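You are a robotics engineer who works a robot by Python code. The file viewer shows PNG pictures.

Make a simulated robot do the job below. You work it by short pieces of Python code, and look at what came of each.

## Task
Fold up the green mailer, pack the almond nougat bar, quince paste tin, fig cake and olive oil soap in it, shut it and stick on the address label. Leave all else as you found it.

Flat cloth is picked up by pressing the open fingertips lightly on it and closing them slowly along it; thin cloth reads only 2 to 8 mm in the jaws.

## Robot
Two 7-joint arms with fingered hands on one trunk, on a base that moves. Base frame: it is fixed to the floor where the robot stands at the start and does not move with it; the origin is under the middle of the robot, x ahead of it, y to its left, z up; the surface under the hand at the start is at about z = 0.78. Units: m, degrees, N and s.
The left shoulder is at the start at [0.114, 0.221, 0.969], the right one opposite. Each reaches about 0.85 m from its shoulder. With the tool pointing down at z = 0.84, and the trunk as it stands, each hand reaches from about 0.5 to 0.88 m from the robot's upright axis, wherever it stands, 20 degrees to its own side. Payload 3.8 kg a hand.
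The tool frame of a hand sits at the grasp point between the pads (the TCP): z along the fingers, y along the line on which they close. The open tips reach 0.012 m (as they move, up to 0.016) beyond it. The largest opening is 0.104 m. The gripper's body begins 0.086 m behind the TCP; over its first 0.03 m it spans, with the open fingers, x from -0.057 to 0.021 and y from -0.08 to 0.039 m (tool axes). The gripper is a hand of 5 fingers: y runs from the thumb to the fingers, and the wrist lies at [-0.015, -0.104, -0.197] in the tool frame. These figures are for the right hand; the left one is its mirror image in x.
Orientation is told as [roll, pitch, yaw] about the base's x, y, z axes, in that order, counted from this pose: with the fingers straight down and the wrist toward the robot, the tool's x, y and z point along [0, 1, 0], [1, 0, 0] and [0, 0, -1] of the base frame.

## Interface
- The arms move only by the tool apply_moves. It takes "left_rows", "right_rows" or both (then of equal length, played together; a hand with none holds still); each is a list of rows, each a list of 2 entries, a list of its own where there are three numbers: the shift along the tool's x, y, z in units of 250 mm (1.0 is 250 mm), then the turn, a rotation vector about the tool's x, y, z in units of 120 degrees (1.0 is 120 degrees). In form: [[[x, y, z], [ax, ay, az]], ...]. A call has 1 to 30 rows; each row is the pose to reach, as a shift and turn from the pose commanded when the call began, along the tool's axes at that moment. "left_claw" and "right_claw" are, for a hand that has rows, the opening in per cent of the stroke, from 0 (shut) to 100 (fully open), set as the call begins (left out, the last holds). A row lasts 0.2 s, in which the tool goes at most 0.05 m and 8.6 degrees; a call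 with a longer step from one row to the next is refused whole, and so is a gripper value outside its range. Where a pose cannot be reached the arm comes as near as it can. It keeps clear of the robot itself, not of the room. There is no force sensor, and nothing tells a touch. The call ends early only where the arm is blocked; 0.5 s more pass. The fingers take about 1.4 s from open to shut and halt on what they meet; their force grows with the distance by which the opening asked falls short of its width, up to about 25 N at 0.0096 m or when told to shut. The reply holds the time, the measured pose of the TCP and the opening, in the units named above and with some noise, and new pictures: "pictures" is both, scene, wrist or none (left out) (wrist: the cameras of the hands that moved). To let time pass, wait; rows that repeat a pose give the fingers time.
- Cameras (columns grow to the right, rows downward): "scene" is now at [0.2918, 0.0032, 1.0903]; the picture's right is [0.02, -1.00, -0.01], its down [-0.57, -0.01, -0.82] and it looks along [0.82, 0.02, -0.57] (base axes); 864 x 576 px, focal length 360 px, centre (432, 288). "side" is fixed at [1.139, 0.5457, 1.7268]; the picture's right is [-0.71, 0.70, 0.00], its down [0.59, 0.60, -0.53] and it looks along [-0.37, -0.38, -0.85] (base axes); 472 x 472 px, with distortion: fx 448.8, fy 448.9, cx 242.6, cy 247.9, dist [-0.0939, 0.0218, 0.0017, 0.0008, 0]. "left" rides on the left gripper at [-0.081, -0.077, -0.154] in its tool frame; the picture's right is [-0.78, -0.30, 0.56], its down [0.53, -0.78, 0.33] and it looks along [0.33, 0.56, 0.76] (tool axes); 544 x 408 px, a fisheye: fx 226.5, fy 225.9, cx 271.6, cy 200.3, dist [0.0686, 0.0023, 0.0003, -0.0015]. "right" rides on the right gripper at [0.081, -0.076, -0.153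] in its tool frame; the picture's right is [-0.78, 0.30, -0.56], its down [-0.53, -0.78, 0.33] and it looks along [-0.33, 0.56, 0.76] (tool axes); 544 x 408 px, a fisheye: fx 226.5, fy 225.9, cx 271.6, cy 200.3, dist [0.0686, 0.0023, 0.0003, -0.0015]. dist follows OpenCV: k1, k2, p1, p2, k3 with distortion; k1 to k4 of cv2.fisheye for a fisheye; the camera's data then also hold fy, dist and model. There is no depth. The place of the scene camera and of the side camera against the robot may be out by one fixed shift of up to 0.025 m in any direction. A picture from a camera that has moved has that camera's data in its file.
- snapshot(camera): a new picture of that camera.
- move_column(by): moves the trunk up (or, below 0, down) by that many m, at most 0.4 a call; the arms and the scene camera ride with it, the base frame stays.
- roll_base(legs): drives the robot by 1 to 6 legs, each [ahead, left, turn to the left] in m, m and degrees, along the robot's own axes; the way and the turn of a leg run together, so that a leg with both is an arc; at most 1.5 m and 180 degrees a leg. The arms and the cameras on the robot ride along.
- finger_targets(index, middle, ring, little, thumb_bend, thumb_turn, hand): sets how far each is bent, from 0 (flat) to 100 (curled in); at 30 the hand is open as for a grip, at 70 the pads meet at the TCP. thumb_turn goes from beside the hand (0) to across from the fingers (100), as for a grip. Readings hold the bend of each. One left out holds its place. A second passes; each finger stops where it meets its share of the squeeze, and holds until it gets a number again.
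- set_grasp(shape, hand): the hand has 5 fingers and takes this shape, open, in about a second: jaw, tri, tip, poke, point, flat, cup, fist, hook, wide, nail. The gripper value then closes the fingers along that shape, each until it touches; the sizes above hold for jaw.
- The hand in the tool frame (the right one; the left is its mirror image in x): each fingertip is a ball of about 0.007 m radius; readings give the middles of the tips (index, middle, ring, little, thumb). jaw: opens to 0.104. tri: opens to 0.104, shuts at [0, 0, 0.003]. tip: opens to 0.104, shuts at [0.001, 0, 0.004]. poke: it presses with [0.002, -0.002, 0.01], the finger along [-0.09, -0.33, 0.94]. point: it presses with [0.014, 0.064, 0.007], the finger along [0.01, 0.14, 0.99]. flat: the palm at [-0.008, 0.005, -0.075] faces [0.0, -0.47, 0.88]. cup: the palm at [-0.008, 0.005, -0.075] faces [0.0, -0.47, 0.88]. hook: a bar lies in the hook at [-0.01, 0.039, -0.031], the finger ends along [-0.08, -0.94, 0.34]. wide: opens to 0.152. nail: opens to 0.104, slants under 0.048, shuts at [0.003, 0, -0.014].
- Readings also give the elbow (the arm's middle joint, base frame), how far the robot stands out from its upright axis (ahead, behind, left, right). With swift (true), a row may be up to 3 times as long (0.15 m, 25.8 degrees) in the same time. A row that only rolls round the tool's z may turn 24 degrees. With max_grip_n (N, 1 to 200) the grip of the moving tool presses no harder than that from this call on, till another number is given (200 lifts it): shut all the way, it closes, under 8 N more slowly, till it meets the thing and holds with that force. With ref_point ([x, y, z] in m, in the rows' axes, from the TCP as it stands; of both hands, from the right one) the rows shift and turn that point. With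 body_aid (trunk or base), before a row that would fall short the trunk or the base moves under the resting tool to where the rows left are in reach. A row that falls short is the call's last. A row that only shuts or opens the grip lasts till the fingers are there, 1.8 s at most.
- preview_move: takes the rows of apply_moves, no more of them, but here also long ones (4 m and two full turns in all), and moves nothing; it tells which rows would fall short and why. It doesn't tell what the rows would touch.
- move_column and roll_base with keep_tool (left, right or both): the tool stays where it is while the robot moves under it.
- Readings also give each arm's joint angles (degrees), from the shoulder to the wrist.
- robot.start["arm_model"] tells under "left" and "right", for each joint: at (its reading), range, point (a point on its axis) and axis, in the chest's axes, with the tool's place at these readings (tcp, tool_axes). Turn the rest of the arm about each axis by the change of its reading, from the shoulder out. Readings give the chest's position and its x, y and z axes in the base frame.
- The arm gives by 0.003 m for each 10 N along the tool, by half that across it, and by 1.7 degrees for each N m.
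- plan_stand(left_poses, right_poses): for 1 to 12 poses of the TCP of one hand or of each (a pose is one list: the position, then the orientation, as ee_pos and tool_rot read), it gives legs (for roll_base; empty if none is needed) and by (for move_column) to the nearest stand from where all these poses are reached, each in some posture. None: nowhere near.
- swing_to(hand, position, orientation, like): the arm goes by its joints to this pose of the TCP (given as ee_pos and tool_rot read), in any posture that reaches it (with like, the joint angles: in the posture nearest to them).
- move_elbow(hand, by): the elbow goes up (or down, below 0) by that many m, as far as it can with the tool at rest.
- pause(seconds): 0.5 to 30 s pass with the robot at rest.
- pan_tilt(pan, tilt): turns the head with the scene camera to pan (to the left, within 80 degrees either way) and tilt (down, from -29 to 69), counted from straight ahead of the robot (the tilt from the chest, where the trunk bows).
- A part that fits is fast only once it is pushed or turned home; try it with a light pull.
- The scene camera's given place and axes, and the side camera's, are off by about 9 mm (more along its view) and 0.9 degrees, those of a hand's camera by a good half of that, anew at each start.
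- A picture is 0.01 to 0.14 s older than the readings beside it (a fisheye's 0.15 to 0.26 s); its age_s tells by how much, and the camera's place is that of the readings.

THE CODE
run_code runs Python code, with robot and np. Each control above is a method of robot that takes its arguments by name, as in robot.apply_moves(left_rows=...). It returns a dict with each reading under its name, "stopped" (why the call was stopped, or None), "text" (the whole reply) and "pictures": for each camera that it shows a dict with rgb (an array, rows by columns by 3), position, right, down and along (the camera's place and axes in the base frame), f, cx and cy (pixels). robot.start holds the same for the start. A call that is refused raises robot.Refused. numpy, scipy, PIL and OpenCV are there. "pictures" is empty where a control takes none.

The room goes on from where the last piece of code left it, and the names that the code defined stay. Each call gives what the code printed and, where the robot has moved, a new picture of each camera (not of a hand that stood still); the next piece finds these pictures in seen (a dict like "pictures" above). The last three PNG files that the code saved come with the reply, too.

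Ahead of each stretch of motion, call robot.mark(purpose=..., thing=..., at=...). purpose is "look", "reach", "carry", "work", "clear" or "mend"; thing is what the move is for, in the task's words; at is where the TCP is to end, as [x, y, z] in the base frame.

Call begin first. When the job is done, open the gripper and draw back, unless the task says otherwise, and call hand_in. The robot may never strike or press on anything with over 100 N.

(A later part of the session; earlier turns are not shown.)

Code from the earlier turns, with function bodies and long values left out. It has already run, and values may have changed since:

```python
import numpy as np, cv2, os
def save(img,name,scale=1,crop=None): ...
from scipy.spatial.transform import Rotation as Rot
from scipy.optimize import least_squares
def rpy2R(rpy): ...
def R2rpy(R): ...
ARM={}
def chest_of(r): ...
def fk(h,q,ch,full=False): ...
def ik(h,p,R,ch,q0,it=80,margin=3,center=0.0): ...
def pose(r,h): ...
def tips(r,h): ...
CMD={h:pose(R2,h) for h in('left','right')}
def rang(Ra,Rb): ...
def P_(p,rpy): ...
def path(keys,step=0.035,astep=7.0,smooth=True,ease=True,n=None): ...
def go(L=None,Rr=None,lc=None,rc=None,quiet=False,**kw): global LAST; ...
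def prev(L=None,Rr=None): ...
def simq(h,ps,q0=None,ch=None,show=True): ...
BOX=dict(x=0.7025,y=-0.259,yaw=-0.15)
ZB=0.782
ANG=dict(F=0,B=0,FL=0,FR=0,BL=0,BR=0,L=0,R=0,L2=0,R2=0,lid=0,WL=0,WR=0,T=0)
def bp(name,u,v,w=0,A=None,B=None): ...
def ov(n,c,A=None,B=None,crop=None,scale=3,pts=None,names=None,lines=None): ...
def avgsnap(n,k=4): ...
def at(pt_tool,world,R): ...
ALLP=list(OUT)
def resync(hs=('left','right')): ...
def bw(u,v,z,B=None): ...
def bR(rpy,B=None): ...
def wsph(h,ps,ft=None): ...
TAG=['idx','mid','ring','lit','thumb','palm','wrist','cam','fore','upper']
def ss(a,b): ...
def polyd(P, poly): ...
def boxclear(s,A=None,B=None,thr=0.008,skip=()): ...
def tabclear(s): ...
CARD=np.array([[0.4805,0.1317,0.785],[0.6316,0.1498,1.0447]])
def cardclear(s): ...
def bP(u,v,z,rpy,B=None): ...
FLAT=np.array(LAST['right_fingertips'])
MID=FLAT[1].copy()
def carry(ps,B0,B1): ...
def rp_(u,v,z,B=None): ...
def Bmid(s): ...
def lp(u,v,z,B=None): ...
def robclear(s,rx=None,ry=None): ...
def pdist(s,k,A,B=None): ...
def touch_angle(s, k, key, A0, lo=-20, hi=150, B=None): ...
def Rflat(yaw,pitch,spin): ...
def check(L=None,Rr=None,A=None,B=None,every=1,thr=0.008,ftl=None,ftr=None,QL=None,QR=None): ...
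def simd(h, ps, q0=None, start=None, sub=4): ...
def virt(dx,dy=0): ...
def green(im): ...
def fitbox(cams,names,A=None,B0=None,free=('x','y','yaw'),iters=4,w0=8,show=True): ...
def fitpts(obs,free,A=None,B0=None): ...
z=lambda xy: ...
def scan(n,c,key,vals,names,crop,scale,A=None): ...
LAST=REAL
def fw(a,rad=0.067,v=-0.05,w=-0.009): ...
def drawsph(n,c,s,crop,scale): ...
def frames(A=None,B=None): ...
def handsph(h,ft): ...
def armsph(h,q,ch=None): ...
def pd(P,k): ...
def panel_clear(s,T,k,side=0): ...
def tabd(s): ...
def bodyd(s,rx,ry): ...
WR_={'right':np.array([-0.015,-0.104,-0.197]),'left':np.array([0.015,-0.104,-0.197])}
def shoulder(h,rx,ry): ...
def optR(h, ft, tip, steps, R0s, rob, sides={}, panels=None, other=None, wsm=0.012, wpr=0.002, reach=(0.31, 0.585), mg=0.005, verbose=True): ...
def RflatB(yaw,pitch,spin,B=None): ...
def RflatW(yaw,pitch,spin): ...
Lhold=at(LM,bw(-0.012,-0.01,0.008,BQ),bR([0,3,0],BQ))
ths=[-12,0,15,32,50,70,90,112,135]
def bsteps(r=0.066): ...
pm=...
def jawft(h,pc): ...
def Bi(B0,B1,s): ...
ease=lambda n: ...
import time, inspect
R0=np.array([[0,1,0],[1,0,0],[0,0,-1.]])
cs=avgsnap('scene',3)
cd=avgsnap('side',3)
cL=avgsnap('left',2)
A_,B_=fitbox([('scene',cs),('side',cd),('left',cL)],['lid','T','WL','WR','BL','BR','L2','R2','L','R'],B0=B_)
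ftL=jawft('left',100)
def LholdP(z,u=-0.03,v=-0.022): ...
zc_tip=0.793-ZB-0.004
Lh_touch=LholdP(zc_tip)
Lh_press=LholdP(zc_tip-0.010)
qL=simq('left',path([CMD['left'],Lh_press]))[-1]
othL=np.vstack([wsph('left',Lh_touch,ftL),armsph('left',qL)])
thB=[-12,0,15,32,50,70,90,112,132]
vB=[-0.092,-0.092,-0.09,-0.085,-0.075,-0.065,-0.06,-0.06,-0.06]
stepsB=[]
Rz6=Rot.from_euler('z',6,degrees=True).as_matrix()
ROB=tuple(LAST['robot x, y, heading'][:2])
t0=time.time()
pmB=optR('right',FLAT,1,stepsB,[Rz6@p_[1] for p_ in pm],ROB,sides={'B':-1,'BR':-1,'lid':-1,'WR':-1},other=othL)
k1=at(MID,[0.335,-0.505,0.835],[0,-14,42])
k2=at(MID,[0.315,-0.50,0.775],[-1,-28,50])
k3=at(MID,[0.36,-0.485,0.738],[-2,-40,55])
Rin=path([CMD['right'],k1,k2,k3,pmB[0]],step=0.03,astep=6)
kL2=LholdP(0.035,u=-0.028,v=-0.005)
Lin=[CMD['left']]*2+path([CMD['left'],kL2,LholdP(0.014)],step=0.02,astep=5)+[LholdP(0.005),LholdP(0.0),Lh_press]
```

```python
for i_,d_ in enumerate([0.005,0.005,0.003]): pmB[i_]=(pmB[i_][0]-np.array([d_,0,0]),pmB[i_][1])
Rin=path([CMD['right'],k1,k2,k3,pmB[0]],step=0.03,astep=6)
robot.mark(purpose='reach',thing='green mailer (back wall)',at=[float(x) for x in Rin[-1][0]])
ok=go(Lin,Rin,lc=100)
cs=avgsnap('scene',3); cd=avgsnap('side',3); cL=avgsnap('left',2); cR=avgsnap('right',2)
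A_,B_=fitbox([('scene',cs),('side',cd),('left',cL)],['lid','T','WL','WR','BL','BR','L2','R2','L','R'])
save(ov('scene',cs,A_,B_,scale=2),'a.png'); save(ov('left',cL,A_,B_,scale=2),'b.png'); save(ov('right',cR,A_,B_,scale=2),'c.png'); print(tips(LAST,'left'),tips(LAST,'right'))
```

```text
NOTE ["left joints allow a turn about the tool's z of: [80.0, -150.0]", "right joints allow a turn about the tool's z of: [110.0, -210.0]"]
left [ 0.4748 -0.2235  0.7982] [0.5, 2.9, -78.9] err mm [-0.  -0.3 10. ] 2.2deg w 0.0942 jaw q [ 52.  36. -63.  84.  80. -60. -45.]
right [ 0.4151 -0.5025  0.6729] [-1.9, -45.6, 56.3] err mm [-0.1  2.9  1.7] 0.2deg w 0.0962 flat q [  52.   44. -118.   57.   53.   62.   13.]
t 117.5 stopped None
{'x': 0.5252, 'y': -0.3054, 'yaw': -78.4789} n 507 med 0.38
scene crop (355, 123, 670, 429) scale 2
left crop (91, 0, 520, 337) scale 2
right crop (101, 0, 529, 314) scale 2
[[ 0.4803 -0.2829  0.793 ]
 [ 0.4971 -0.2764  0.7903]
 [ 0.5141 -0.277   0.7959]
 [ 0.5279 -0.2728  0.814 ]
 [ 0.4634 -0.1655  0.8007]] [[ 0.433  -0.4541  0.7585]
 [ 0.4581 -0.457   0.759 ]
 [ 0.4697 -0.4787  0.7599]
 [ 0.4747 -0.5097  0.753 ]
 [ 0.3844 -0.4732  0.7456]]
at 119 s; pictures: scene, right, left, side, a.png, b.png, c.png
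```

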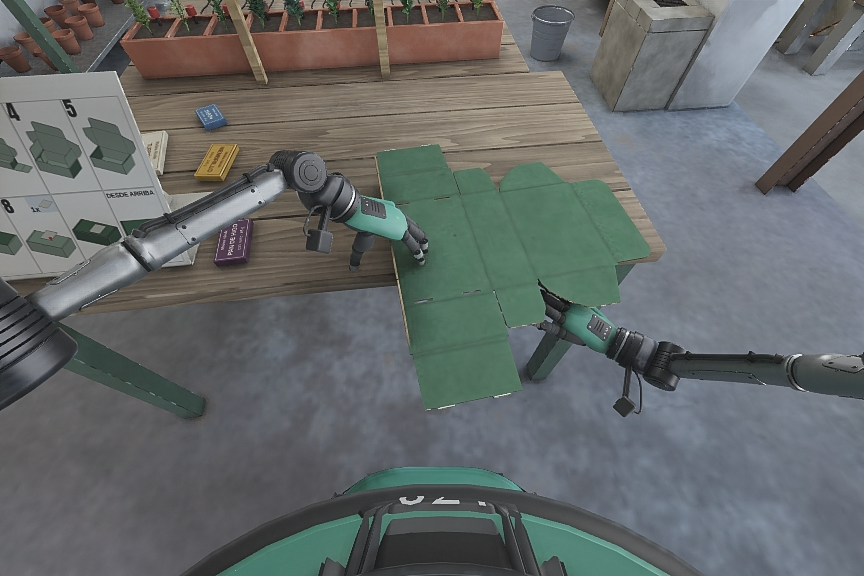

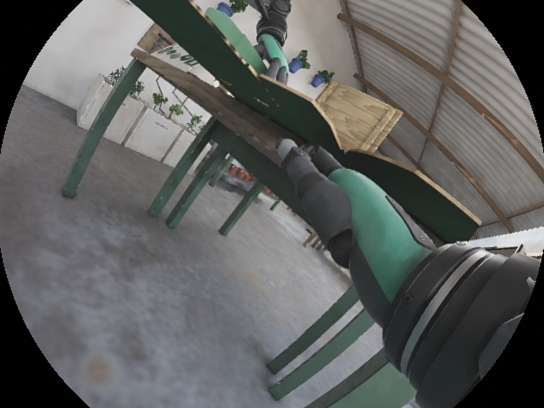

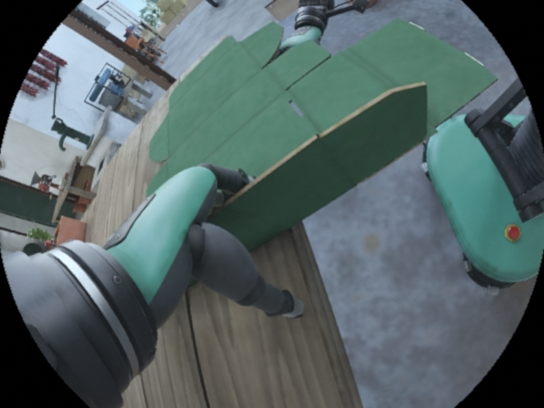

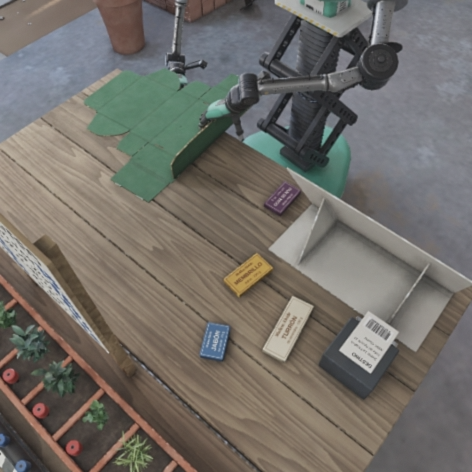

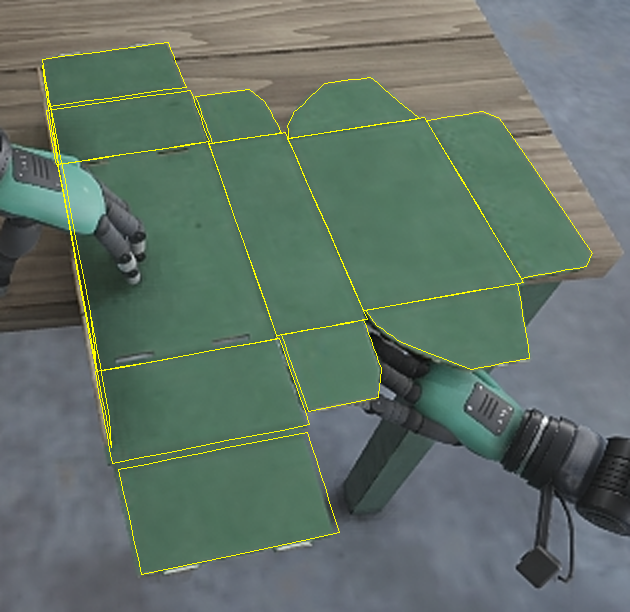

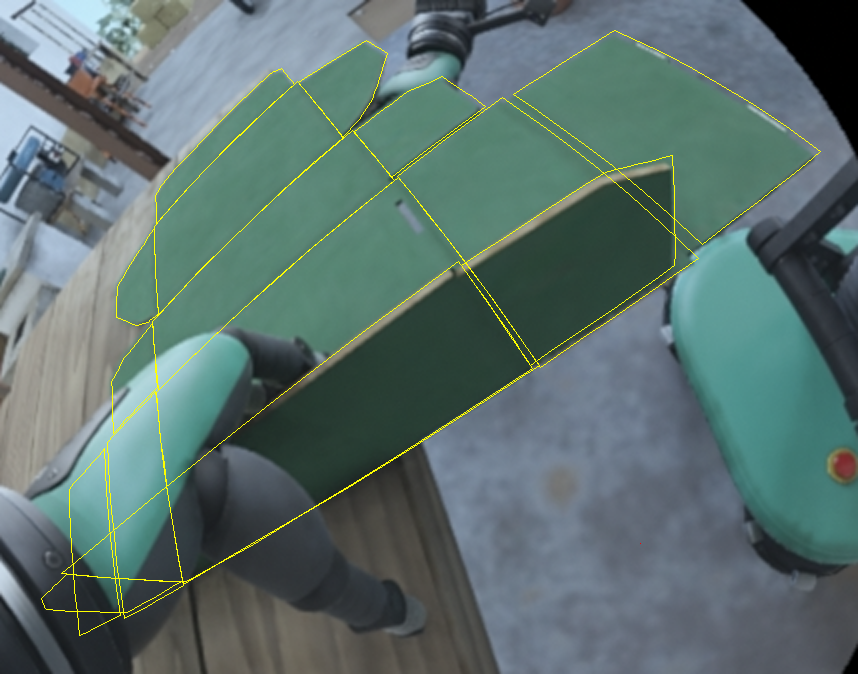

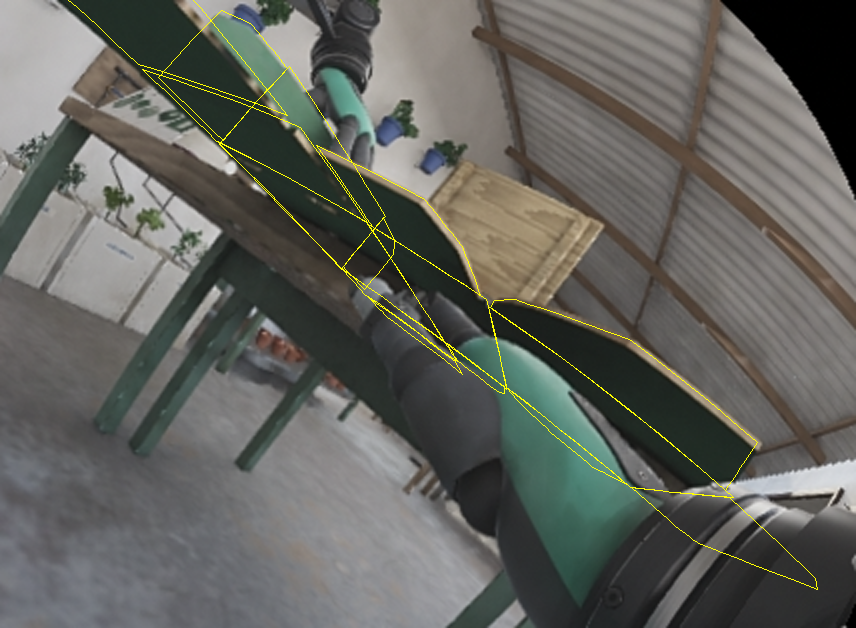

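```python
Bold=dict(BOX); BOX.update({k:B_[k] for k in('x','y','yaw')})
pmB2=[carry(p_,Bold,BOX) for p_ in pmB]
Rf=path([CMD['right']]+pmB2[1:8],step=0.012,astep=5)
print(len(Rf)); _=simq('right',Rf)
robot.mark(purpose='work',thing='green mailer (back wall)',at=[float(x) for x in pmB2[-1][0]])
ok=go(None,Rf)
cs=avgsnap('scene',3); cd=avgsnap('side',3); cL=avgsnap('left',2); cR=avgsnap('right',2)
A_,B_=fitbox([('scene',cs),('side',cd),('left',cL)],['L2','R2','L','R','BR'],A={'B':110},free=('x','y','yaw','B'))
save(ov('scene',cs,A_,B_,scale=2),'a.png'); save(ov('left',cL,A_,B_,scale=2),'b.png'); save(ov('side',cd,A_,B_,scale=3),'c.png'); print(tips(LAST,'right'))
```

```text
15
right worst 0.0001 0.0 min [  52.   45. -130.   59.   32.   49.   11.] max [  79.   53. -119.   73.   52.   62.   32.] end [  79.   46. -130.   73.   32.   49.   32.]
NOTE ["right joints allow a turn about the tool's z of: [50.0, -240.0]"]
left [ 0.4765 -0.2247  0.7978] [0.6, 2.9, -78.6] err mm [ 1.7 -1.5  9.6] 2.2deg w 0.0943 jaw q [ 52.  36. -63.  84.  80. -59. -45.]
right [ 0.454  -0.4486  0.7686] [-2.8, -36.6, 75.4] err mm [ 2.6 -0.7  0.1] 0.7deg w 0.0 flat q [  75.   47. -123.   73.   27.   48.   35.]
t 122.4 stopped None
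{'x': 0.5276, 'y': -0.3082, 'yaw': -78.9199, 'B': 110.2123} n 228 med 0.62
scene crop (357, 32, 544, 428) scale 2
left crop (0, 0, 522, 335) scale 2
side crop (87, 9, 286, 221) scale 3
[[ 0.4573 -0.3843  0.8499]
 [ 0.4822 -0.3804  0.8498]
 [ 0.501  -0.3947  0.8478]
 [ 0.5151 -0.4244  0.8442]
 [ 0.4176 -0.4195  0.8388]]
at 124 s; pictures: scene, right, left, side, a.png, b.png, c.png
```

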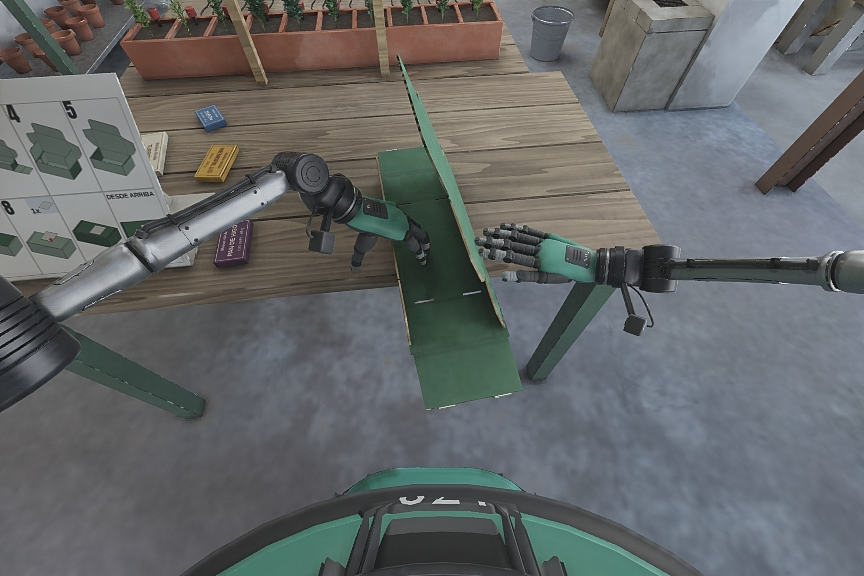

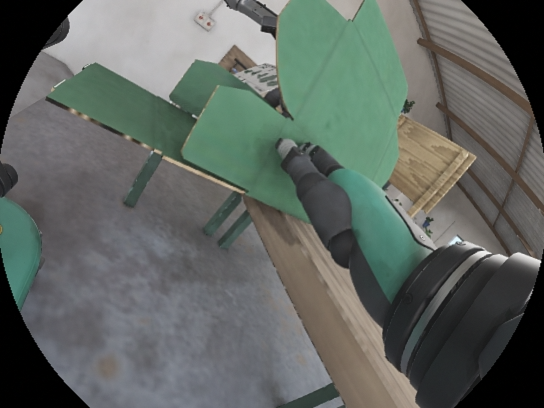

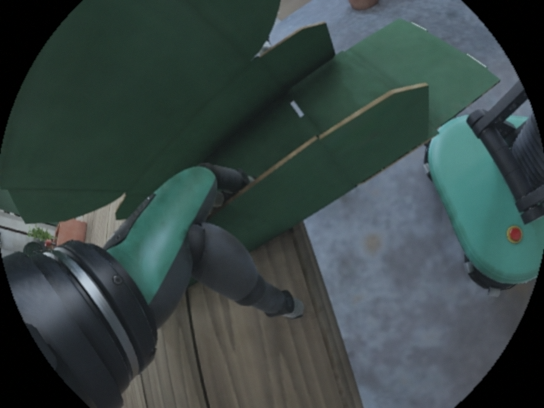

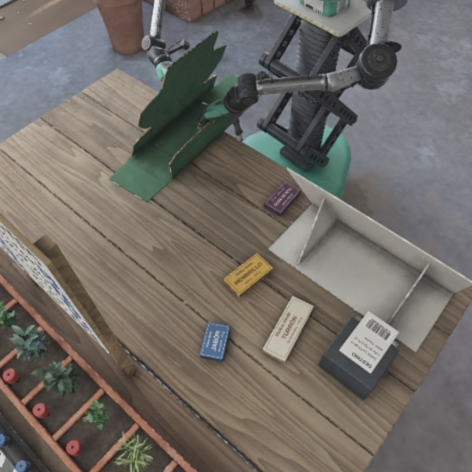

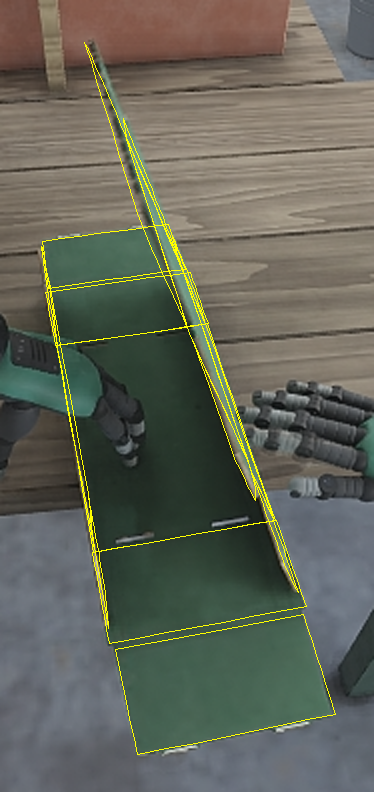

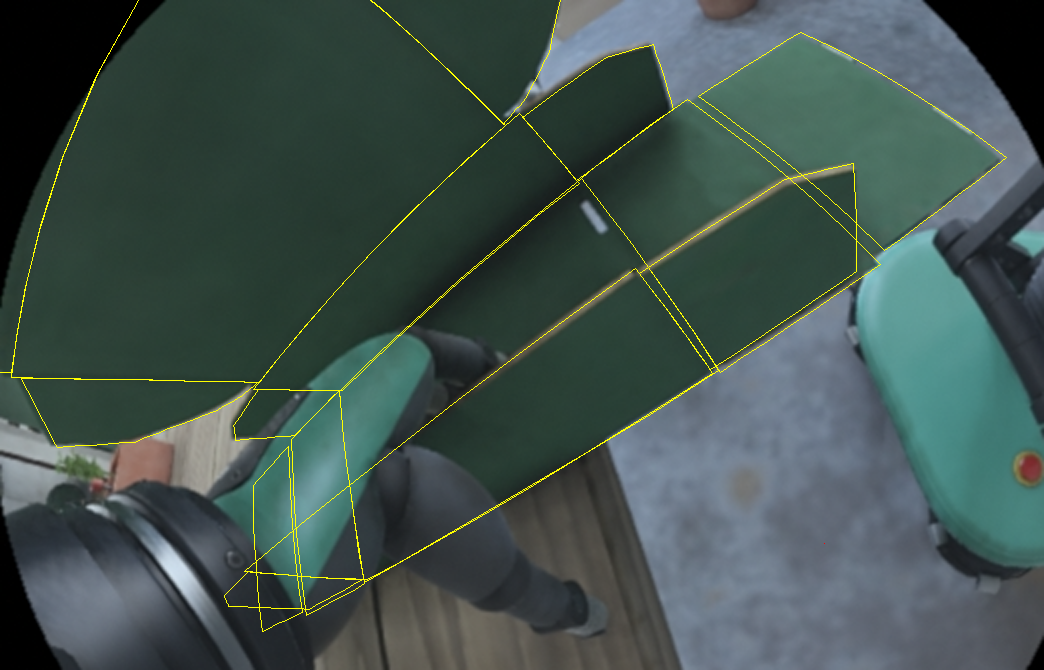

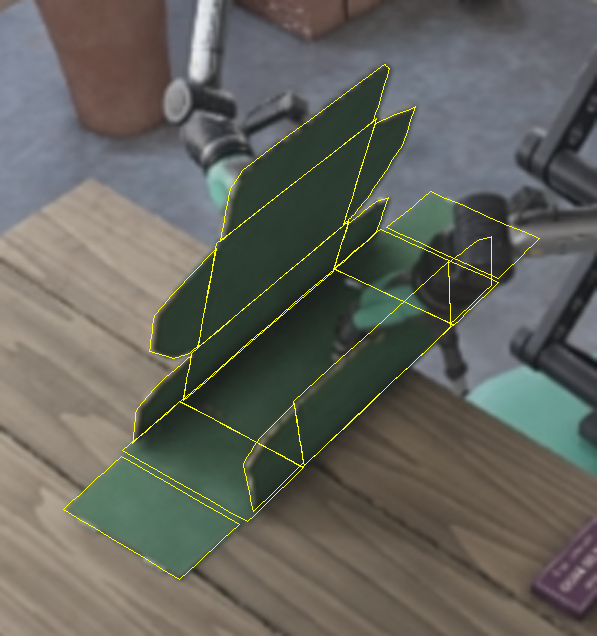

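```python
BOX.update({k:B_[k] for k in('x','y','yaw')})
# present tip in the wall's frame
T_=frames(A_)['B']; tp_=CMD['right'][0]+CMD['right'][1]@MID; loc=(tp_-T_[:3,3])@T_[:3,:3]; print('cmd tip in B frame',loc)
Rend=pmB2[8][1]
def Bpose(th_): return at(MID,bp('B',loc[0],loc[1],loc[2],{'B':th_}),Rend)
Rf=path([CMD['right'],Bpose(121),Bpose(132)],step=0.007)
print(len(Rf)); check(None,[Rf[-1]],A={'B':132},ftr=FLAT,ftl=ftL,thr=0.004)
ok=go(None,Rf)
cs=avgsnap('scene',3); cd=avgsnap('side',3); cL=avgsnap('left',2); cR=avgsnap('right',2)
A_,B_=fitbox([('scene',cs),('side',cd),('left',cL),('right',cR)],['L2','R2','L','R','BR','BL'],A={'B':131},free=('x','y','yaw','B'))
A_,B_=fitbox([('scene',cs),('side',cd),('right',cR)],['lid','T','WL','WR'],A=A_,B0=B_,free=('lid','T'))
save(ov('scene',cs,A_,B_,scale=2),'a.png'); save(ov('right',cR,A_,B_,scale=2),'b.png'); save(ov('side',cd,A_,B_,scale=3),'c.png')
```

```text
cmd tip in B frame [ 0.1462 -0.0613 -0.0039]
5
left worst 0.0000 0.0 min [ 53.  35. -64.  82.  79. -60. -44.] max [ 53.  35. -64.  82.  79. -60. -44.] end [ 53.  35. -64.  82.  79. -60. -44.]
right worst 0.0000 0.0 min [  74.   45. -123.   73.   27.   46.   34.] max [  74.   45. -123.   73.   27.   46.   34.] end [  74.   45. -123.   73.   27.   46.   34.]
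0 L['base:idx- -7', 'F:palm+ -5'] | L tab -8 mid | R['B:idx- -5']
NOTE ["right joints allow a turn about the tool's z of: [50.0, -240.0]"]
left [ 0.4762 -0.2273  0.7978] [0.7, 2.9, -78.6] err mm [ 1.4 -4.1  9.6] 2.2deg w 0.094 jaw q [ 52.  36. -63.  84.  80. -59. -45.]
right [ 0.4489 -0.4269  0.758 ] [-1.6, -36.3, 76.0] err mm [ 2.  -0.3  0.5] 0.7deg w 0.0 flat q [  74.   45. -122.   72.   27.   47.   35.]
t 127.3 stopped None
{'x': 0.5266, 'y': -0.3062, 'yaw': -79.2451, 'B': 132.3358} n 306 med 0.63
{'lid': -2.8368, 'T': 2.3765} n 220 med 0.40
scene crop (314, 83, 541, 429) scale 2
right crop (19, 0, 401, 272) scale 2
side crop (87, 41, 287, 221) scale 3
at 129 s; pictures: scene, right, side, a.png, b.png, c.png
```

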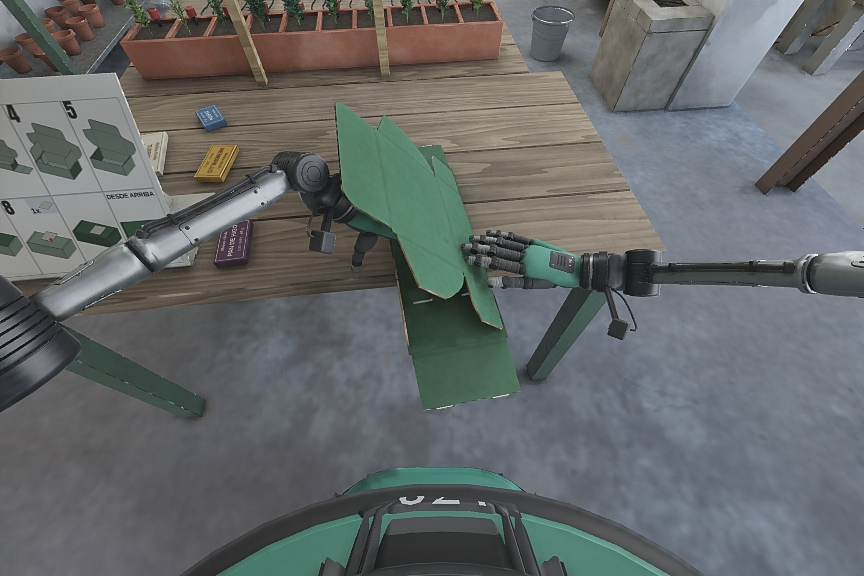

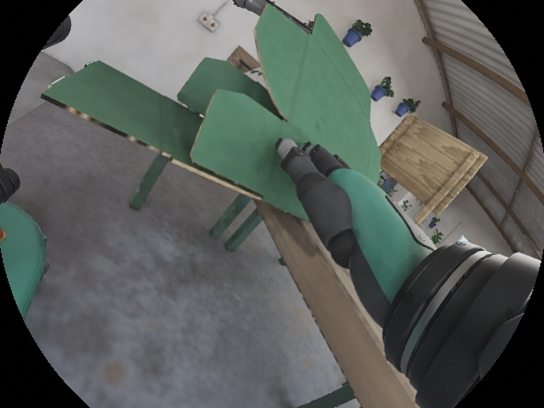

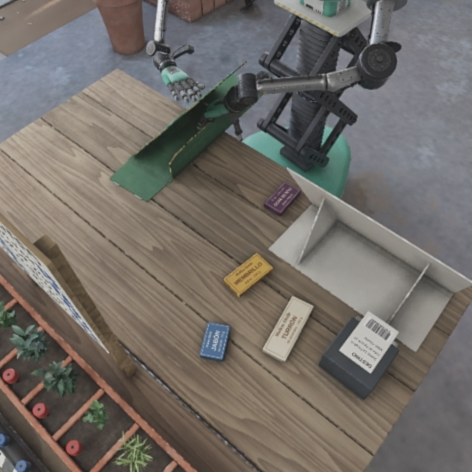

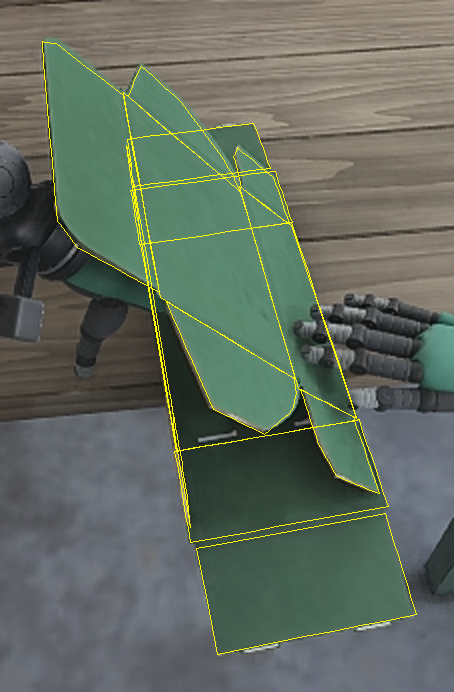

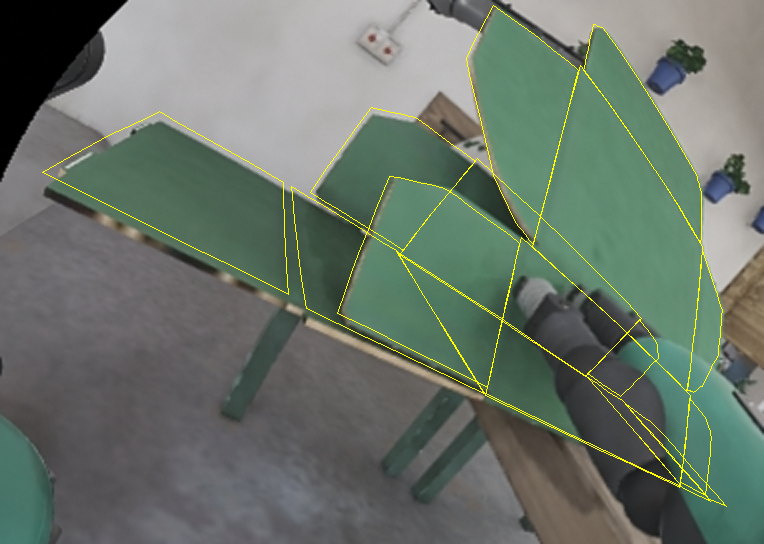

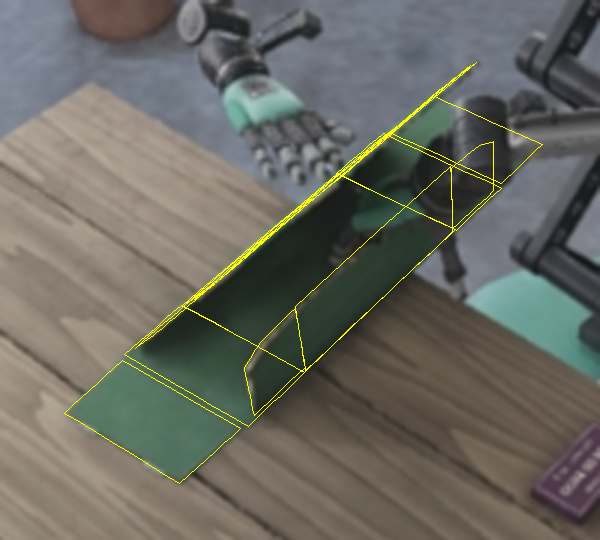

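```python
BOX.update({k:B_[k] for k in('x','y','yaw')})
ANG['B']=88; ANG['F']=89
qL=np.array(LAST['left_joint angles']); othL=np.vstack([wsph('left',pose(LAST,'left'),ftL),armsph('left',qL)])
def earsteps(key,ths_,h=0.035,r=0.06,A0={}):
    su=1 if key[0]=='B' else -1; sv=1 if key[1]=='L' else -1
    return [dict(A={**A0,key:max(t,0)},pos=bp(key,su*(0.079+h),sv*(0.1205+r),-0.0085,{**A0,key:t}),touch=key if t>=0 else None) for t in ths_]
thE=[-15,0,30,60,90,115,136]
stBR=earsteps('BR',thE)
PN=['base','F','B','lid','WR','R','R2','FR','BR']
res={}
for nm,ini in dict(a=[RflatW(y_,p_,0) for y_,p_ in zip([70,70,60,45,30,20,10],[0,0,5,10,15,20,25])],
                   b=[RflatW(y_,p_,s_) for y_,p_,s_ in zip([70,70,60,45,35,25,15],[0,0,5,10,15,20,25],[0,10,30,50,70,80,90])]).items():
    print(nm); t0=time.time(); res[nm]=optR('right',FLAT,1,stBR,ini,ROB,sides={'BR':-1,'R':1,'R2':1,'base':1},panels=PN,other=othL); print(time.time()-t0)
```

```text
a
   0 [  9. -10.  47.] {}
   1 [  9. -11.  46.] {'BR': np.float64(1.2)}
   2 [12. -9. 39.] {}
   3 [15. -8. 31.] {}
   4 [15. -5. 20.] {}
   5 [14. -3.  7.] {}
   6 [13. -2. -7.] {'BR': np.float64(1.5)}
  cost 19.600532008967658 total turn 56
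5.752344369888306
b
   0 [64.  2. 31.] {}
   1 [66.  3. 30.] {}
   2 [62.  7. 25.] {}
   3 [58. 10. 19.] {}
   4 [58. 11. 13.] {}
   5 [57. 12.  7.] {}
   6 [56. 12.  2.] {}
  cost 14.741903984417725 total turn 34
5.90053915977478
at 129 s; pictures: none, as the robot has not moved
```

```python
print(ARM['right']['rng'].T)
stFR=earsteps('FR',thE,A0={'BR':91})
for nm,ini in dict(c=[RflatW(y_,p_,s_) for y_,p_,s_ in zip([10,10,10,15,25,35,45],[35,35,30,30,25,20,15],[70,70,70,60,40,20,10])],
                   d=[RflatW(y_,p_,s_) for y_,p_,s_ in zip([20,20,20,25,30,40,50],[45,45,45,40,35,30,25],[0,0,0,0,0,0,0])]).items():
    for tp_ in (0,1):
        print(nm,tp_); res[nm+str(tp_)]=optR('right',FLAT,tp_,stFR,ini,ROB,sides={'FR':-1,'R':1,'R2':1,'base':1},panels=PN,other=othL)
for nm in ('a','b'):
    pp=path([CMD['right']]+res[nm]); print(nm); Q=simq('right',pp)
```

```text
[[ -66.  -23. -147.    2. -164. -115. -172.]
 [ 170.  147.  147.  144.  164.  115.  172.]]
c 0
   0 [  7.  49. -62.] {}
   1 [  6.  49. -63.] {'FR': np.float64(2.0)}
   2 [ 11.  48. -39.] {}
   3 [ 13.  46. -16.] {}
   4 [15. 45.  6.] {}
   5 [16. 44. 28.] {}
   6 [14. 36. 33.] {}
  cost 46.10011500607188 total turn 96
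c 1
   0 [  2.  16. -34.] {}
   1 [  1.  15. -34.] {'FR': np.float64(1.7)}
   2 [ -4.  18. -28.] {}
   3 [ -7.  17. -18.] {}
   4 [-9. 13. -6.] {}
   5 [-13.   8.   7.] {'FR': np.float64(2.2), 'BR': np.float64(1.8)}
   6 [-13.  10.  28.] {'FR': np.float64(2.1)}
  cost 37.51856032424449 total turn 71
d 0
   0 [-83.  -4.   2.] {}
   1 [-87.  -6.   2.] {'FR': np.float64(8.0)}
   2 [-38.  -8. -36.] {'FR': np.float64(5.6)}
   3 [-24.  14. -23.] {}
   4 [-16.  27.  -9.] {'BR': np.float64(1.4)}
   5 [-9. 36. 17.] {}
   6 [ 1. 31. 29.] {}
  cost 181.02778798121366 total turn 146
d 1
   0 [-70.  20.  -4.] {}
   1 [-72.  19.  -4.] {}
   2 [-69.  19.  -1.] {}
   3 [-63.  20.   3.] {}
   4 [-59.  22.   8.] {}
   5 [-55.  23.  12.] {}
   6 [-53.  23.  16.] {}
  cost 17.51736757237747 total turn 25
a
right worst 0.0001 0.0 min [  56.   40. -146.   83.   -1.  -78.   35.] max [ 99.  81. -95. 132.  26.  41. 107.] end [ 56.  40. -95. 124.   7. -78. 107.]
b
right worst 0.0002 0.0 min [  45.   47. -146.   76.   15.  -17.   38.] max [ 93.  70. -83. 123.  34.  46. 108.] end [ 45.  63. -83. 121.  24. -17. 108.]
at 129 s; pictures: none, as the robot has not moved
```

```python
def optP(h,ft,steps,P0s,rob,sides={},panels=None,other=None,wsm=0.012,wps=0.03,reach=(0.31,0.585),mg=0.005,fing=(0,1,2,3),verbose=True,nfev=60,R_in=None,R_out=None,wbody=0.03):
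    """steps: dict(A,B,touch=panel,side,reg=(u0,u1,v0,v1),gap); some fingertip in fing must touch the panel inside reg; full pose free"""
    s0=handsph(h,ft); ft_=np.array(ft); n=len(steps); Ts=[frames(s.get('A'),s.get('B')) for s in steps]; sh=shoulder(h,*rob); panels=panels or ALLP
    near=np.linalg.norm(s0[:,None,:3]-ft_[None,list(fing)],axis=2).min(1); mgv=np.clip((near+0.012)*0.12,0,mg); isf=np.isin(s0[:,4],fing); piv=ft_[list(fing)].mean(0)
    def one(i,p,R):
        st=steps[i]; s=s0.copy(); s[:,:3]=p+s0[:,:3]@R.T; o=[]
        for k in panels:
            d=panel_clear(s,Ts[i],k,{**sides,**st.get('sides',{})}.get(k,0)); m=mgv
            if k==st.get('touch'): m=np.where(isf,np.clip((near-0.004)*0.1,0,0.003)-0.0003+st.get('gap',0),mg)
            o.append(np.sqrt((np.maximum(m-d,0)**2).sum()))
        o.append(np.sqrt((np.maximum(mgv+0.002-tabd(s),0)**2).sum())); o.append(np.maximum(wbody-bodyd(s,*rob),0).max()*0.7)
        D=np.linalg.norm(p+R@WR_[h]-sh); o.append(max(D-reach[1],0)*0.7+max(reach[0]-D,0)*0.7)
        ot=st.get('other',other); o.append(0 if ot is None else max(0.02-ss(s,ot)[0],0)*0.7)
        T=Ts[i][st['touch']]; fl=list(st.get('fing',fing)); q=(p+ft_[fl]@R.T-T[:3,3])@T[:3,:3]; u0,u1,v0,v1=st['reg']
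        e=np.stack([q[:,0]-np.clip(q[:,0],min(u0,u1),max(u0,u1)),q[:,1]-np.clip(q[:,1],min(v0,v1),max(v0,v1)),q[:,2]-st.get('side',-1)*(0.0085+st.get('gap',0))],1); j=np.linalg.norm(e,axis=1).argmin()
        return np.r_[o,e[j]*1.5],(fl[j],q[j])
    c0_=[p+R@piv for p,R in P0s]
    def Ps(x):
        o=[]
        for i in range(n):
            R=Rot.from_rotvec(x[6*i:6*i+3]).as_matrix()@P0s[i][1]; o.append((c0_[i]+x[6*i+3:6*i+6]*0.1-R@piv,R))
        return o
    m1=len(panels)+7
    def f(x):
        P=Ps(x); o=[np.r_[one(i,*P[i])[0],0.001*x[6*i:6*i+6]] for i in range(n)]
        o+=[np.r_[wsm*Rot.from_matrix(P[i+1][1]@P[i][1].T).as_rotvec(),wps*((P[i+1][0]+P[i+1][1]@piv)-(P[i][0]+P[i][1]@piv))] for i in range(n-1)]
        o.append(np.zeros(3) if R_in is None else wsm*0.35*Rot.from_matrix(P[0][1]@R_in.T).as_rotvec())
        o.append(np.zeros(3) if R_out is None else wsm*0.35*Rot.from_matrix(P[-1][1]@R_out.T).as_rotvec())
        return np.concatenate(o)
    M=(m1+6)*n; Sp=np.zeros((M+6*(n-1)+6,6*n))
    for i in range(n): Sp[(m1+6)*i:(m1+6)*(i+1),6*i:6*i+6]=1
    for i in range(n-1): Sp[M+6*i:M+6*i+6,6*i:6*i+12]=1
    Sp[-6:-3,:6]=1; Sp[-3:,-6:]=1
    so=least_squares(f,np.zeros(6*n),jac_sparsity=Sp,max_nfev=nfev); P=Ps(so.x); nm=list(panels)+['table','body','reach','other','eu','ev','ew']
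    if verbose:
        for i in range(n):
            o,(j,q)=one(i,*P[i]); print('  ',i,np.round(P[i][0],3),np.round(R2rpy(P[i][1])),TAG[j],np.round(q[:2],3),{nm[k]:round(float(o[k])*1000,1) for k in range(len(o)) if abs(o[k])>0.0012})
        print('  cost %.1f'%(so.cost*1e6),'total turn',round(sum(rang(P[i][1],P[i+1][1]) for i in range(n-1))))
    return P
def earsteps2(key,ths_,A0={},gap0=0.008):
    su=1 if key[0]=='B' else -1; sv=1 if key[1]=='L' else -1; o=[]
    for i,t in enumerate(ths_):
        r0=0.04 if t<50 else 0.052; h1=0.05 if t<100 else 0.036
        o.append(dict(A={**A0,key:t},touch=key,reg=(su*(0.079+0.022),su*(0.079+h1),sv*(0.1205+r0),sv*(0.1205+0.064)),gap=gap0 if i==0 else 0))
    return o
thE2=[0,0,30,60,90,115,136]
sBR=earsteps2('BR',thE2); sFR=earsteps2('FR',thE2,{'BR':91})
ini=[at(FLAT[j],s_['pos'],[0,10,y_]) for s_,j,y_ in zip(stBR,[0,0,0,1,1,1,2],[45,45,40,35,25,20,15])]
t0=time.time(); pBR=optP('right',FLAT,sBR,ini,ROB,sides={'BR':-1,'R':1,'R2':1,'base':1},panels=PN,other=othL,R_in=CMD['right'][1]); print(time.time()-t0)
ini=[at(FLAT[j],s_['pos'],[-15,25,y_]) for s_,j,y_ in zip(stFR,[3,3,2,2,1,1,0],[0,0,0,5,10,15,20])]
pFR=optP('right',FLAT,sFR,ini,ROB,sides={'FR':-1,'R':1,'R2':1,'base':1},panels=PN,other=othL,R_in=pBR[-1][1])
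```

```text
0 [ 0.306 -0.493  0.77 ] [ 11. -15.  38.] idx [ 0.117 -0.178] {}
   1 [ 0.3   -0.481  0.773] [ 12. -12.  34.] idx [ 0.116 -0.176] {}
   2 [ 0.29  -0.446  0.775] [ 12. -10.  29.] idx [ 0.114 -0.178] {}
   3 [ 0.283 -0.402  0.775] [12. -8. 24.] mid [ 0.102 -0.172] {}
   4 [ 0.303 -0.376  0.781] [11. -8. 18.] mid [ 0.106 -0.172] {}
   5 [ 0.326 -0.354  0.784] [10. -8. 11.] mid [ 0.11  -0.179] {}
   6 [ 0.349 -0.338  0.784] [ 9. -8.  8.] ring [ 0.112 -0.172] {}
  cost 11.1 total turn 32
16.66841769218445
   0 [ 0.242 -0.208  0.801] [-9. 20.  8.] lit [-0.112 -0.178] {}
   1 [ 0.238 -0.219  0.811] [-11.  24.   8.] lit [-0.119 -0.182] {}
   2 [ 0.238 -0.274  0.828] [-13.  27.   9.] ring [-0.108 -0.183] {}
   3 [ 0.263 -0.298  0.836] [-14.  27.  12.] ring [-0.116 -0.179] {}
   4 [ 0.293 -0.325  0.845] [-15.  27.  15.] mid [-0.111 -0.172] {}
   5 [ 0.323 -0.334  0.85 ] [-15.  28.  19.] mid [-0.115 -0.181] {}
   6 [ 0.35  -0.339  0.841] [-14.  26.  23.] idx [-0.115 -0.172] {}
  cost 8.4 total turn 24
at 129 s; pictures: none, as the robot has not moved
```

```python
def shift(P,d): return (P[0]+np.array(d,float),P[1])
def bd(du,dv,dz,B=None): return bw(du,dv,dz,B)-bw(0,0,0,B)
kA=[Bpose(112),at(MID,bp('B',0.14,-0.075,-0.012,{'B':90}),[2,-30,66]),at(MID,bw(0.115,-0.12,0.052),[7,-22,52])]
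Rr1=path([CMD['right']]+kA+[pBR[0]],step=0.02,astep=6)
Rr2=path([pBR[0]]+pBR[2:],step=0.014,astep=5)
kB=[shift(pBR[5],bd(0,-0.008,0.002)),at(MID,bw(0.01,-0.165,0.065),[2,4,8]),at(MID,bw(-0.07,-0.195,0.115),[-6,16,6]),shift(pFR[0],bd(-0.005,-0.005,0.05))]
Rr3=path([pBR[-1]]+kB+[pFR[0]],step=0.025,astep=6)
Rr4=path([pFR[0]]+pFR[2:],step=0.014,astep=5)
print(len(Rr1),len(Rr2),len(Rr3),len(Rr4))
def bodycheck(h,Q,rob=None):
    o=[]
    for q in Q:
        s=armsph(h,q); o.append(bodyd(s[:9],*(rob or ROB)).min())
    return np.round(np.array(o)*1000)
Q=simq('right',Rr1+Rr2+Rr3+Rr4); print(bodycheck('right',Q)); print(np.round(Q[::5]))
check(None,Rr1[4:],ftl=ftL,ftr=FLAT,QL=[qL],QR=Q[4:],thr=0.006,every=2)
print('--'); check(None,Rr3,A={'BR':91},ftl=ftL,ftr=FLAT,QL=[qL],QR=Q[len(Rr1)+len(Rr2):],thr=0.006,every=1)
```

```text
12 16 18 18
right worst 0.0002 0.0 min [ -20.  -22. -130.   74.  -43. -114.  -10.] max [ 84.  81. -23. 142.  57.  47.  39.] end [   9.  -13.  -29.  110.  -23. -108.  -10.]
[254. 258. 264. 271. 274. 272. 264. 252. 238. 221. 206. 190. 178. 165. 152. 136. 120. 104.  88.  74.  62.  50.  41.  32.  22.  19.  19.  14.  18.  20.  13.
   5.   3. -20. -31. -31. -31. -31. -31. -31. -31. -31. -31. -31. -31. -31. -31. -31. -31. -31. -31. -31. -31. -31. -31. -31. -31. -31. -31. -31. -31. -31.
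 -31. -31.]
[[  75.   46. -123.   74.   26.   47.   36.]
 [  83.   65. -129.   96.   26.   29.   39.]
 [  55.   81. -101.  118.   54.    3.   13.]
 [ -19.   64.  -24.  128.   32.  -23.   23.]
 [ -19.   41.  -27.  132.   11.  -44.   30.]
 [ -12.   22.  -32.  126.   -7.  -58.   35.]
 [ -15.   24.  -32.  131.   -7.  -60.   35.]
 [  -8.    9.  -47.  142.  -22. -103.   30.]
 [  -7.  -20.  -55.  118.  -43. -111.   20.]
 [  -7.  -19.  -50.  105.  -38.  -99.   24.]
 [  -7.  -17.  -46.  113.  -37. -107.   16.]
 [  -1.  -15.  -39.  116.  -32. -112.    4.]
 [   7.  -14.  -33.  112.  -27. -112.   -7.]]
0 L['base:idx- -7', 'F:palm+ -3'] | L tab -8 mid | R['B:idx- 4']
2 L['base:idx- -7', 'F:palm+ -3'] | L tab -8 mid
4 L['base:idx- -7', 'F:palm+ -3'] | L tab -8 mid
6 L['base:idx- -7', 'F:palm+ -3'] | L tab -8 mid
7 L['base:idx- -7', 'F:palm+ -3'] | L tab -8 mid
--
0 L['base:idx- -7', 'F:palm+ -3'] | L tab -8 mid | R['BR:mid- -8']
1 L['base:idx- -7', 'F:palm+ -3'] | L tab -8 mid | R['BR:mid- -7']
2 L['base:idx- -7', 'F:palm+ -3'] | L tab -8 mid | R['BR:mid- -7']
3 L['base:idx- -7', 'F:palm+ -3'] | L tab -8 mid | R body 21 wrist
4 L['base:idx- -7', 'F:palm+ -3'] | L tab -8 mid | R body -3 wrist
5 L['base:idx- -7', 'F:palm+ -3'] | L tab -8 mid | R body -19 wrist
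6 L['base:idx- -7', 'F:palm+ -3'] | L tab -8 mid | R body -28 wrist
7 L['base:idx- -7', 'F:palm+ -3'] | L tab -8 mid | R body -39 wrist
8 L['base:idx- -7', 'F:palm+ -3'] | L tab -8 mid | R body -40 wrist
9 L['base:idx- -7', 'F:palm+ -3'] | L tab -8 mid | R body -40 wrist
10 L['base:idx- -7', 'F:palm+ -3'] | L tab -8 mid | R body -31 wrist
11 L['base:idx- -7', 'F:palm+ -3'] | L tab -8 mid | R body -16 wrist
12 L['base:idx- -7', 'F:palm+ -3'] | L tab -8 mid | R body 3 wrist
13 L['base:idx- -7', 'F:palm+ -3'] | L tab -8 mid | R body 18 wrist
14 L['base:idx- -7', 'F:palm+ -3'] | L tab -8 mid | R body 26 wrist
15 L['base:idx- -7', 'F:palm+ -3'] | L tab -8 mid | R body 28 wrist
16 L['base:idx- -7', 'F:palm+ -3'] | L tab -8 mid | R body 29 wrist
17 L['base:idx- -7', 'F:palm+ -3'] | L tab -8 mid
at 129 s; pictures: none, as the robot has not moved
```

```python
def armsph2(pts):
    t=np.linspace(0,1,9)[:,None]; t2=np.linspace(0.45,1,4)[:,None]
    return np.vstack([np.c_[pts[3]*(1-t)+pts[5]*t,np.full(9,.031),np.full(9,8)],np.r_[pts[3],.065,9][None],np.c_[pts[1]*(1-t2)+pts[3]*t2,np.full(4,.045),np.full(4,9)]])
def cardd(s):
    e1=CARD[1]-CARD[0]; L1=np.linalg.norm(e1); e1=e1/L1; e2=np.array([-np.sin(np.radians(5.2)),np.cos(np.radians(5.2)),0]); e2-=e1*(e1@e2); e2/=np.linalg.norm(e2)
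    P=(s[:,:3]-CARD[0])@np.array([e1,e2,np.cross(e1,e2)]).T
    return np.sqrt((P[:,0]-np.clip(P[:,0],0,L1))**2+(P[:,1]-np.clip(P[:,1],0,.43))**2+P[:,2]**2)-s[:,3]
def optQ(h,steps,Q0,ft=None,ch=None,rob=None,sides={},panels=None,other=None,wsm=0.012,wps=0.03,wq=0.004,mg=0.005,jm=10,verbose=True,nfev=60,q_in=None,q_out=None,wbody=0.03,extra=None):
    ch=ch or chest_of(LAST); rob=rob or tuple(LAST['robot x, y, heading'][:2]); panels=panels or ALLP; n=len(steps); rg=ARM[h]['rng']; pre=[]
    for st in steps:
        f_=np.array(st.get('ft',ft)); s0=handsph(h,f_); cons=st.get('con',[]); allf=sorted({j for c in cons for j in c['fing']}) or [0,1,2,3,4]
        near=np.linalg.norm(s0[:,None,:3]-f_[None,allf],axis=2).min(1); mgv=np.clip((near+0.012)*0.12,0,st.get('mg',mg)); M={}
        for k in panels:
            m=mgv.copy()
            for c in cons:
                if c['panel']==k:
                    nr=np.linalg.norm(s0[:,None,:3]-f_[None,list(c['fing'])],axis=2).min(1); m=np.where(np.isin(s0[:,4],c['fing']),np.clip((nr-0.004)*0.1,0,0.003)-0.0003+c.get('gap',0),m)
            M[k]=np.r_[m,np.full(14,0.015)]
        pre.append((f_,s0,cons,mgv,M,frames(st.get('A'),st.get('B')),{**sides,**st.get('sides',{})},f_[allf].mean(0)))
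    def one(i,q,info=False):
        st=steps[i]; f_,s0,cons,mgv,M,T,sd,piv=pre[i]; p,R,pts,_=fk(h,q,ch,True); s=s0.copy(); s[:,:3]=p+s0[:,:3]@R.T; sa=np.vstack([s,armsph2(pts)]); o=[]
        for k in panels:
            if k in st.get('skip',()): o.append(0); continue
            d=panel_clear(sa,T[k],k,sd.get(k,0)) if False else panel_clear(sa,T,k,sd.get(k,0)); o.append(np.sqrt((np.maximum(M[k]-d,0)**2).sum()))
        o.append(0 if 'table' in st.get('skip',()) else np.sqrt((np.maximum(np.r_[mgv+0.002,np.full(14,.03)]-tabd(sa),0)**2).sum()))
        o.append(np.sqrt((np.maximum(wbody-bodyd(sa[:-4],*rob),0)**2).sum())*0.4)
        o.append(np.sqrt((np.maximum(0.035-cardd(sa),0)**2).sum())*0.4)
        ot=st.get('other',other); o.append(0 if ot is None else max(0.02-ss(sa,ot)[0],0)*0.7)
        lim=np.full(7,float(jm)); lim[3]=jm+5; o.append(np.sqrt((np.maximum(lim-np.minimum(q-rg[:,0],rg[:,1]-q),0)**2).sum()+max(30-q[3],0)**2)*0.0006)
        inf=[]
        for c in cons:
            Tk=T[c['panel']]; fl=list(c['fing']); qq=(p+f_[fl]@R.T-Tk[:3,3])@Tk[:3,:3]; u0,u1,v0,v1=c['reg']; rr=np.array([0.0085 if j<4 else 0.0095 for j in fl])
            e=np.stack([qq[:,0]-np.clip(qq[:,0],min(u0,u1),max(u0,u1)),qq[:,1]-np.clip(qq[:,1],min(v0,v1),max(v0,v1)),qq[:,2]-c.get('side',-1)*(rr+c.get('gap',0))],1); j=np.linalg.norm(e,axis=1).argmin()
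            o+=list(e[j]*1.5); inf.append('%s %s'%(TAG[fl[j]],np.round(qq[j,:2],3)))
        if 'task' in st: o+=list(st['task'](p,R,p+f_@R.T))
        if extra: o+=list(extra(sa))
        return (np.array(o),p,R,inf) if info else (np.array(o),p+R@piv,R)
    Q0=np.array(Q0,float); m=[len(one(i,Q0[i])[0])+7 for i in range(n)]; off=np.r_[0,np.cumsum(m)]
    def f(x):
        X=x.reshape(n,7); Q=Q0+np.degrees(X); E=[one(i,Q[i]) for i in range(n)]; o=[np.r_[E[i][0],0.0004*X[i]] for i in range(n)]
        o+=[np.r_[wsm*Rot.from_matrix(E[i+1][2]@E[i][2].T).as_rotvec(),wps*(E[i+1][1]-E[i][1]),wq*np.radians(Q[i+1]-Q[i])] for i in range(n-1)]
        o.append(np.zeros(7) if q_in is None else wq*0.6*np.radians(Q[0]-q_in)); o.append(np.zeros(7) if q_out is None else wq*0.6*np.radians(Q[-1]-q_out)); return np.concatenate(o)
    Sp=np.zeros((off[-1]+13*(n-1)+14,7*n))
    for i in range(n): Sp[off[i]:off[i+1],7*i:7*i+7]=1
    for i in range(n-1): Sp[off[-1]+13*i:off[-1]+13*i+13,7*i:7*i+14]=1
    Sp[-14:-7,:7]=1; Sp[-7:,-7:]=1
    from scipy.optimize._numdiff import approx_derivative,group_columns
    grp=group_columns(Sp); jac=lambda x:approx_derivative(f,x,method='2-point',abs_step=1e-5,sparsity=(Sp,grp)).toarray()
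    so=least_squares(f,np.zeros(7*n),jac=jac,max_nfev=nfev,x_scale=0.3); Q=Q0+np.degrees(so.x.reshape(n,7)); nm=list(panels)+['table','body','card','other','lim']+['e%d'%k for k in range(40)]; P=[]
    for i in range(n):
        o,p,R,inf=one(i,Q[i],True); P.append((p,R))
        if verbose: print('  ',i,np.round(p,3),np.round(R2rpy(R)),'q',np.round(Q[i]),' '.join(inf),{nm[k]:round(float(o[k])*1000,1) for k in range(len(o)) if abs(o[k])>0.0012})
    print('  cost %.1f'%(so.cost*1e6),'turn',round(sum(rang(P[i][1],P[i+1][1]) for i in range(n-1))))
    return P,Q
def earsteps3(key,ths_,A0={},gap0=0.008,fing=(0,1,2,3)):
    return [dict(A=s_['A'],con=[dict(panel=key,reg=s_['reg'],gap=s_['gap'],fing=fing)]) for s_ in earsteps2(key,ths_,A0,gap0)]
def ikseq(h,P,q0=None,ch=None):
    q=np.array(LAST[h+'_joint angles'] if q0 is None else q0,float); ch=ch or chest_of(LAST); o=[]
    for p,R in P:
        q,ep,er=ik(h,p,R,ch,q,it=80,center=0.3); o.append(q)
    return np.array(o)
ini=[at(FLAT[j],s_['pos'],[0,10,y_]) for s_,j,y_ in zip(stBR,[0,0,0,1,1,1,2],[55,55,50,45,35,30,25])]
qR=np.array(LAST['right_joint angles'])
t0=time.time(); pBR,qBR=optQ('right',earsteps3('BR',thE2),ikseq('right',ini),ft=FLAT,sides={'BR':-1,'R':1,'R2':1,'base':1},panels=PN,other=othL,q_in=qR); print(time.time()-t0)
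```

```text
0 [ 0.324 -0.525  0.808] [-1. 10. 58.] q [  21.   74.  -45.  124. -113.   50.  165.] idx [ 0.113 -0.181] {'lim': 1.7}
   1 [ 0.319 -0.514  0.809] [-0. 10. 55.] q [  -7.   42.   -8.  126. -129.   77.  154.] idx [ 0.114 -0.179] {}
   2 [ 0.308 -0.478  0.808] [ 0. 10. 50.] q [  -9.   25.   -7.  129. -144.   86.  153.] idx [ 0.112 -0.181] {}
   3 [ 0.297 -0.439  0.809] [ 1. 11. 44.] q [ -10.   16.  -11.  131. -155.   89.  159.] mid [ 0.102 -0.174] {'lim': 1.6}
   4 [ 0.313 -0.414  0.814] [ 4.  9. 38.] q [  -7.   14.  -14.  130. -158.   88.  167.] mid [ 0.11  -0.173] {'BR': 1.6, 'lim': 3.6}
   5 [ 0.321 -0.39   0.814] [16.  5. 26.] q [ -11.    4.   -8.  128. -157.   84.  172.] mid [ 0.115 -0.17 ] {'B': 3.9, 'BR': 4.2, 'lim': 6.4, 'e1': 3.4, 'e2': -5.2}
   6 [ 0.333 -0.376  0.812] [21.  3. 17.] q [ -13.    0.   -8.  127. -159.   78.  178.] mid [ 0.115 -0.168] {'B': 4.2, 'BR': 8.9, 'body': 2.8, 'lim': 10.0, 'e1': 6.0, 'e2': -8.5}
  cost 294.5 turn 51
16.902114391326904
at 129 s; pictures: none, as the robot has not moved
```

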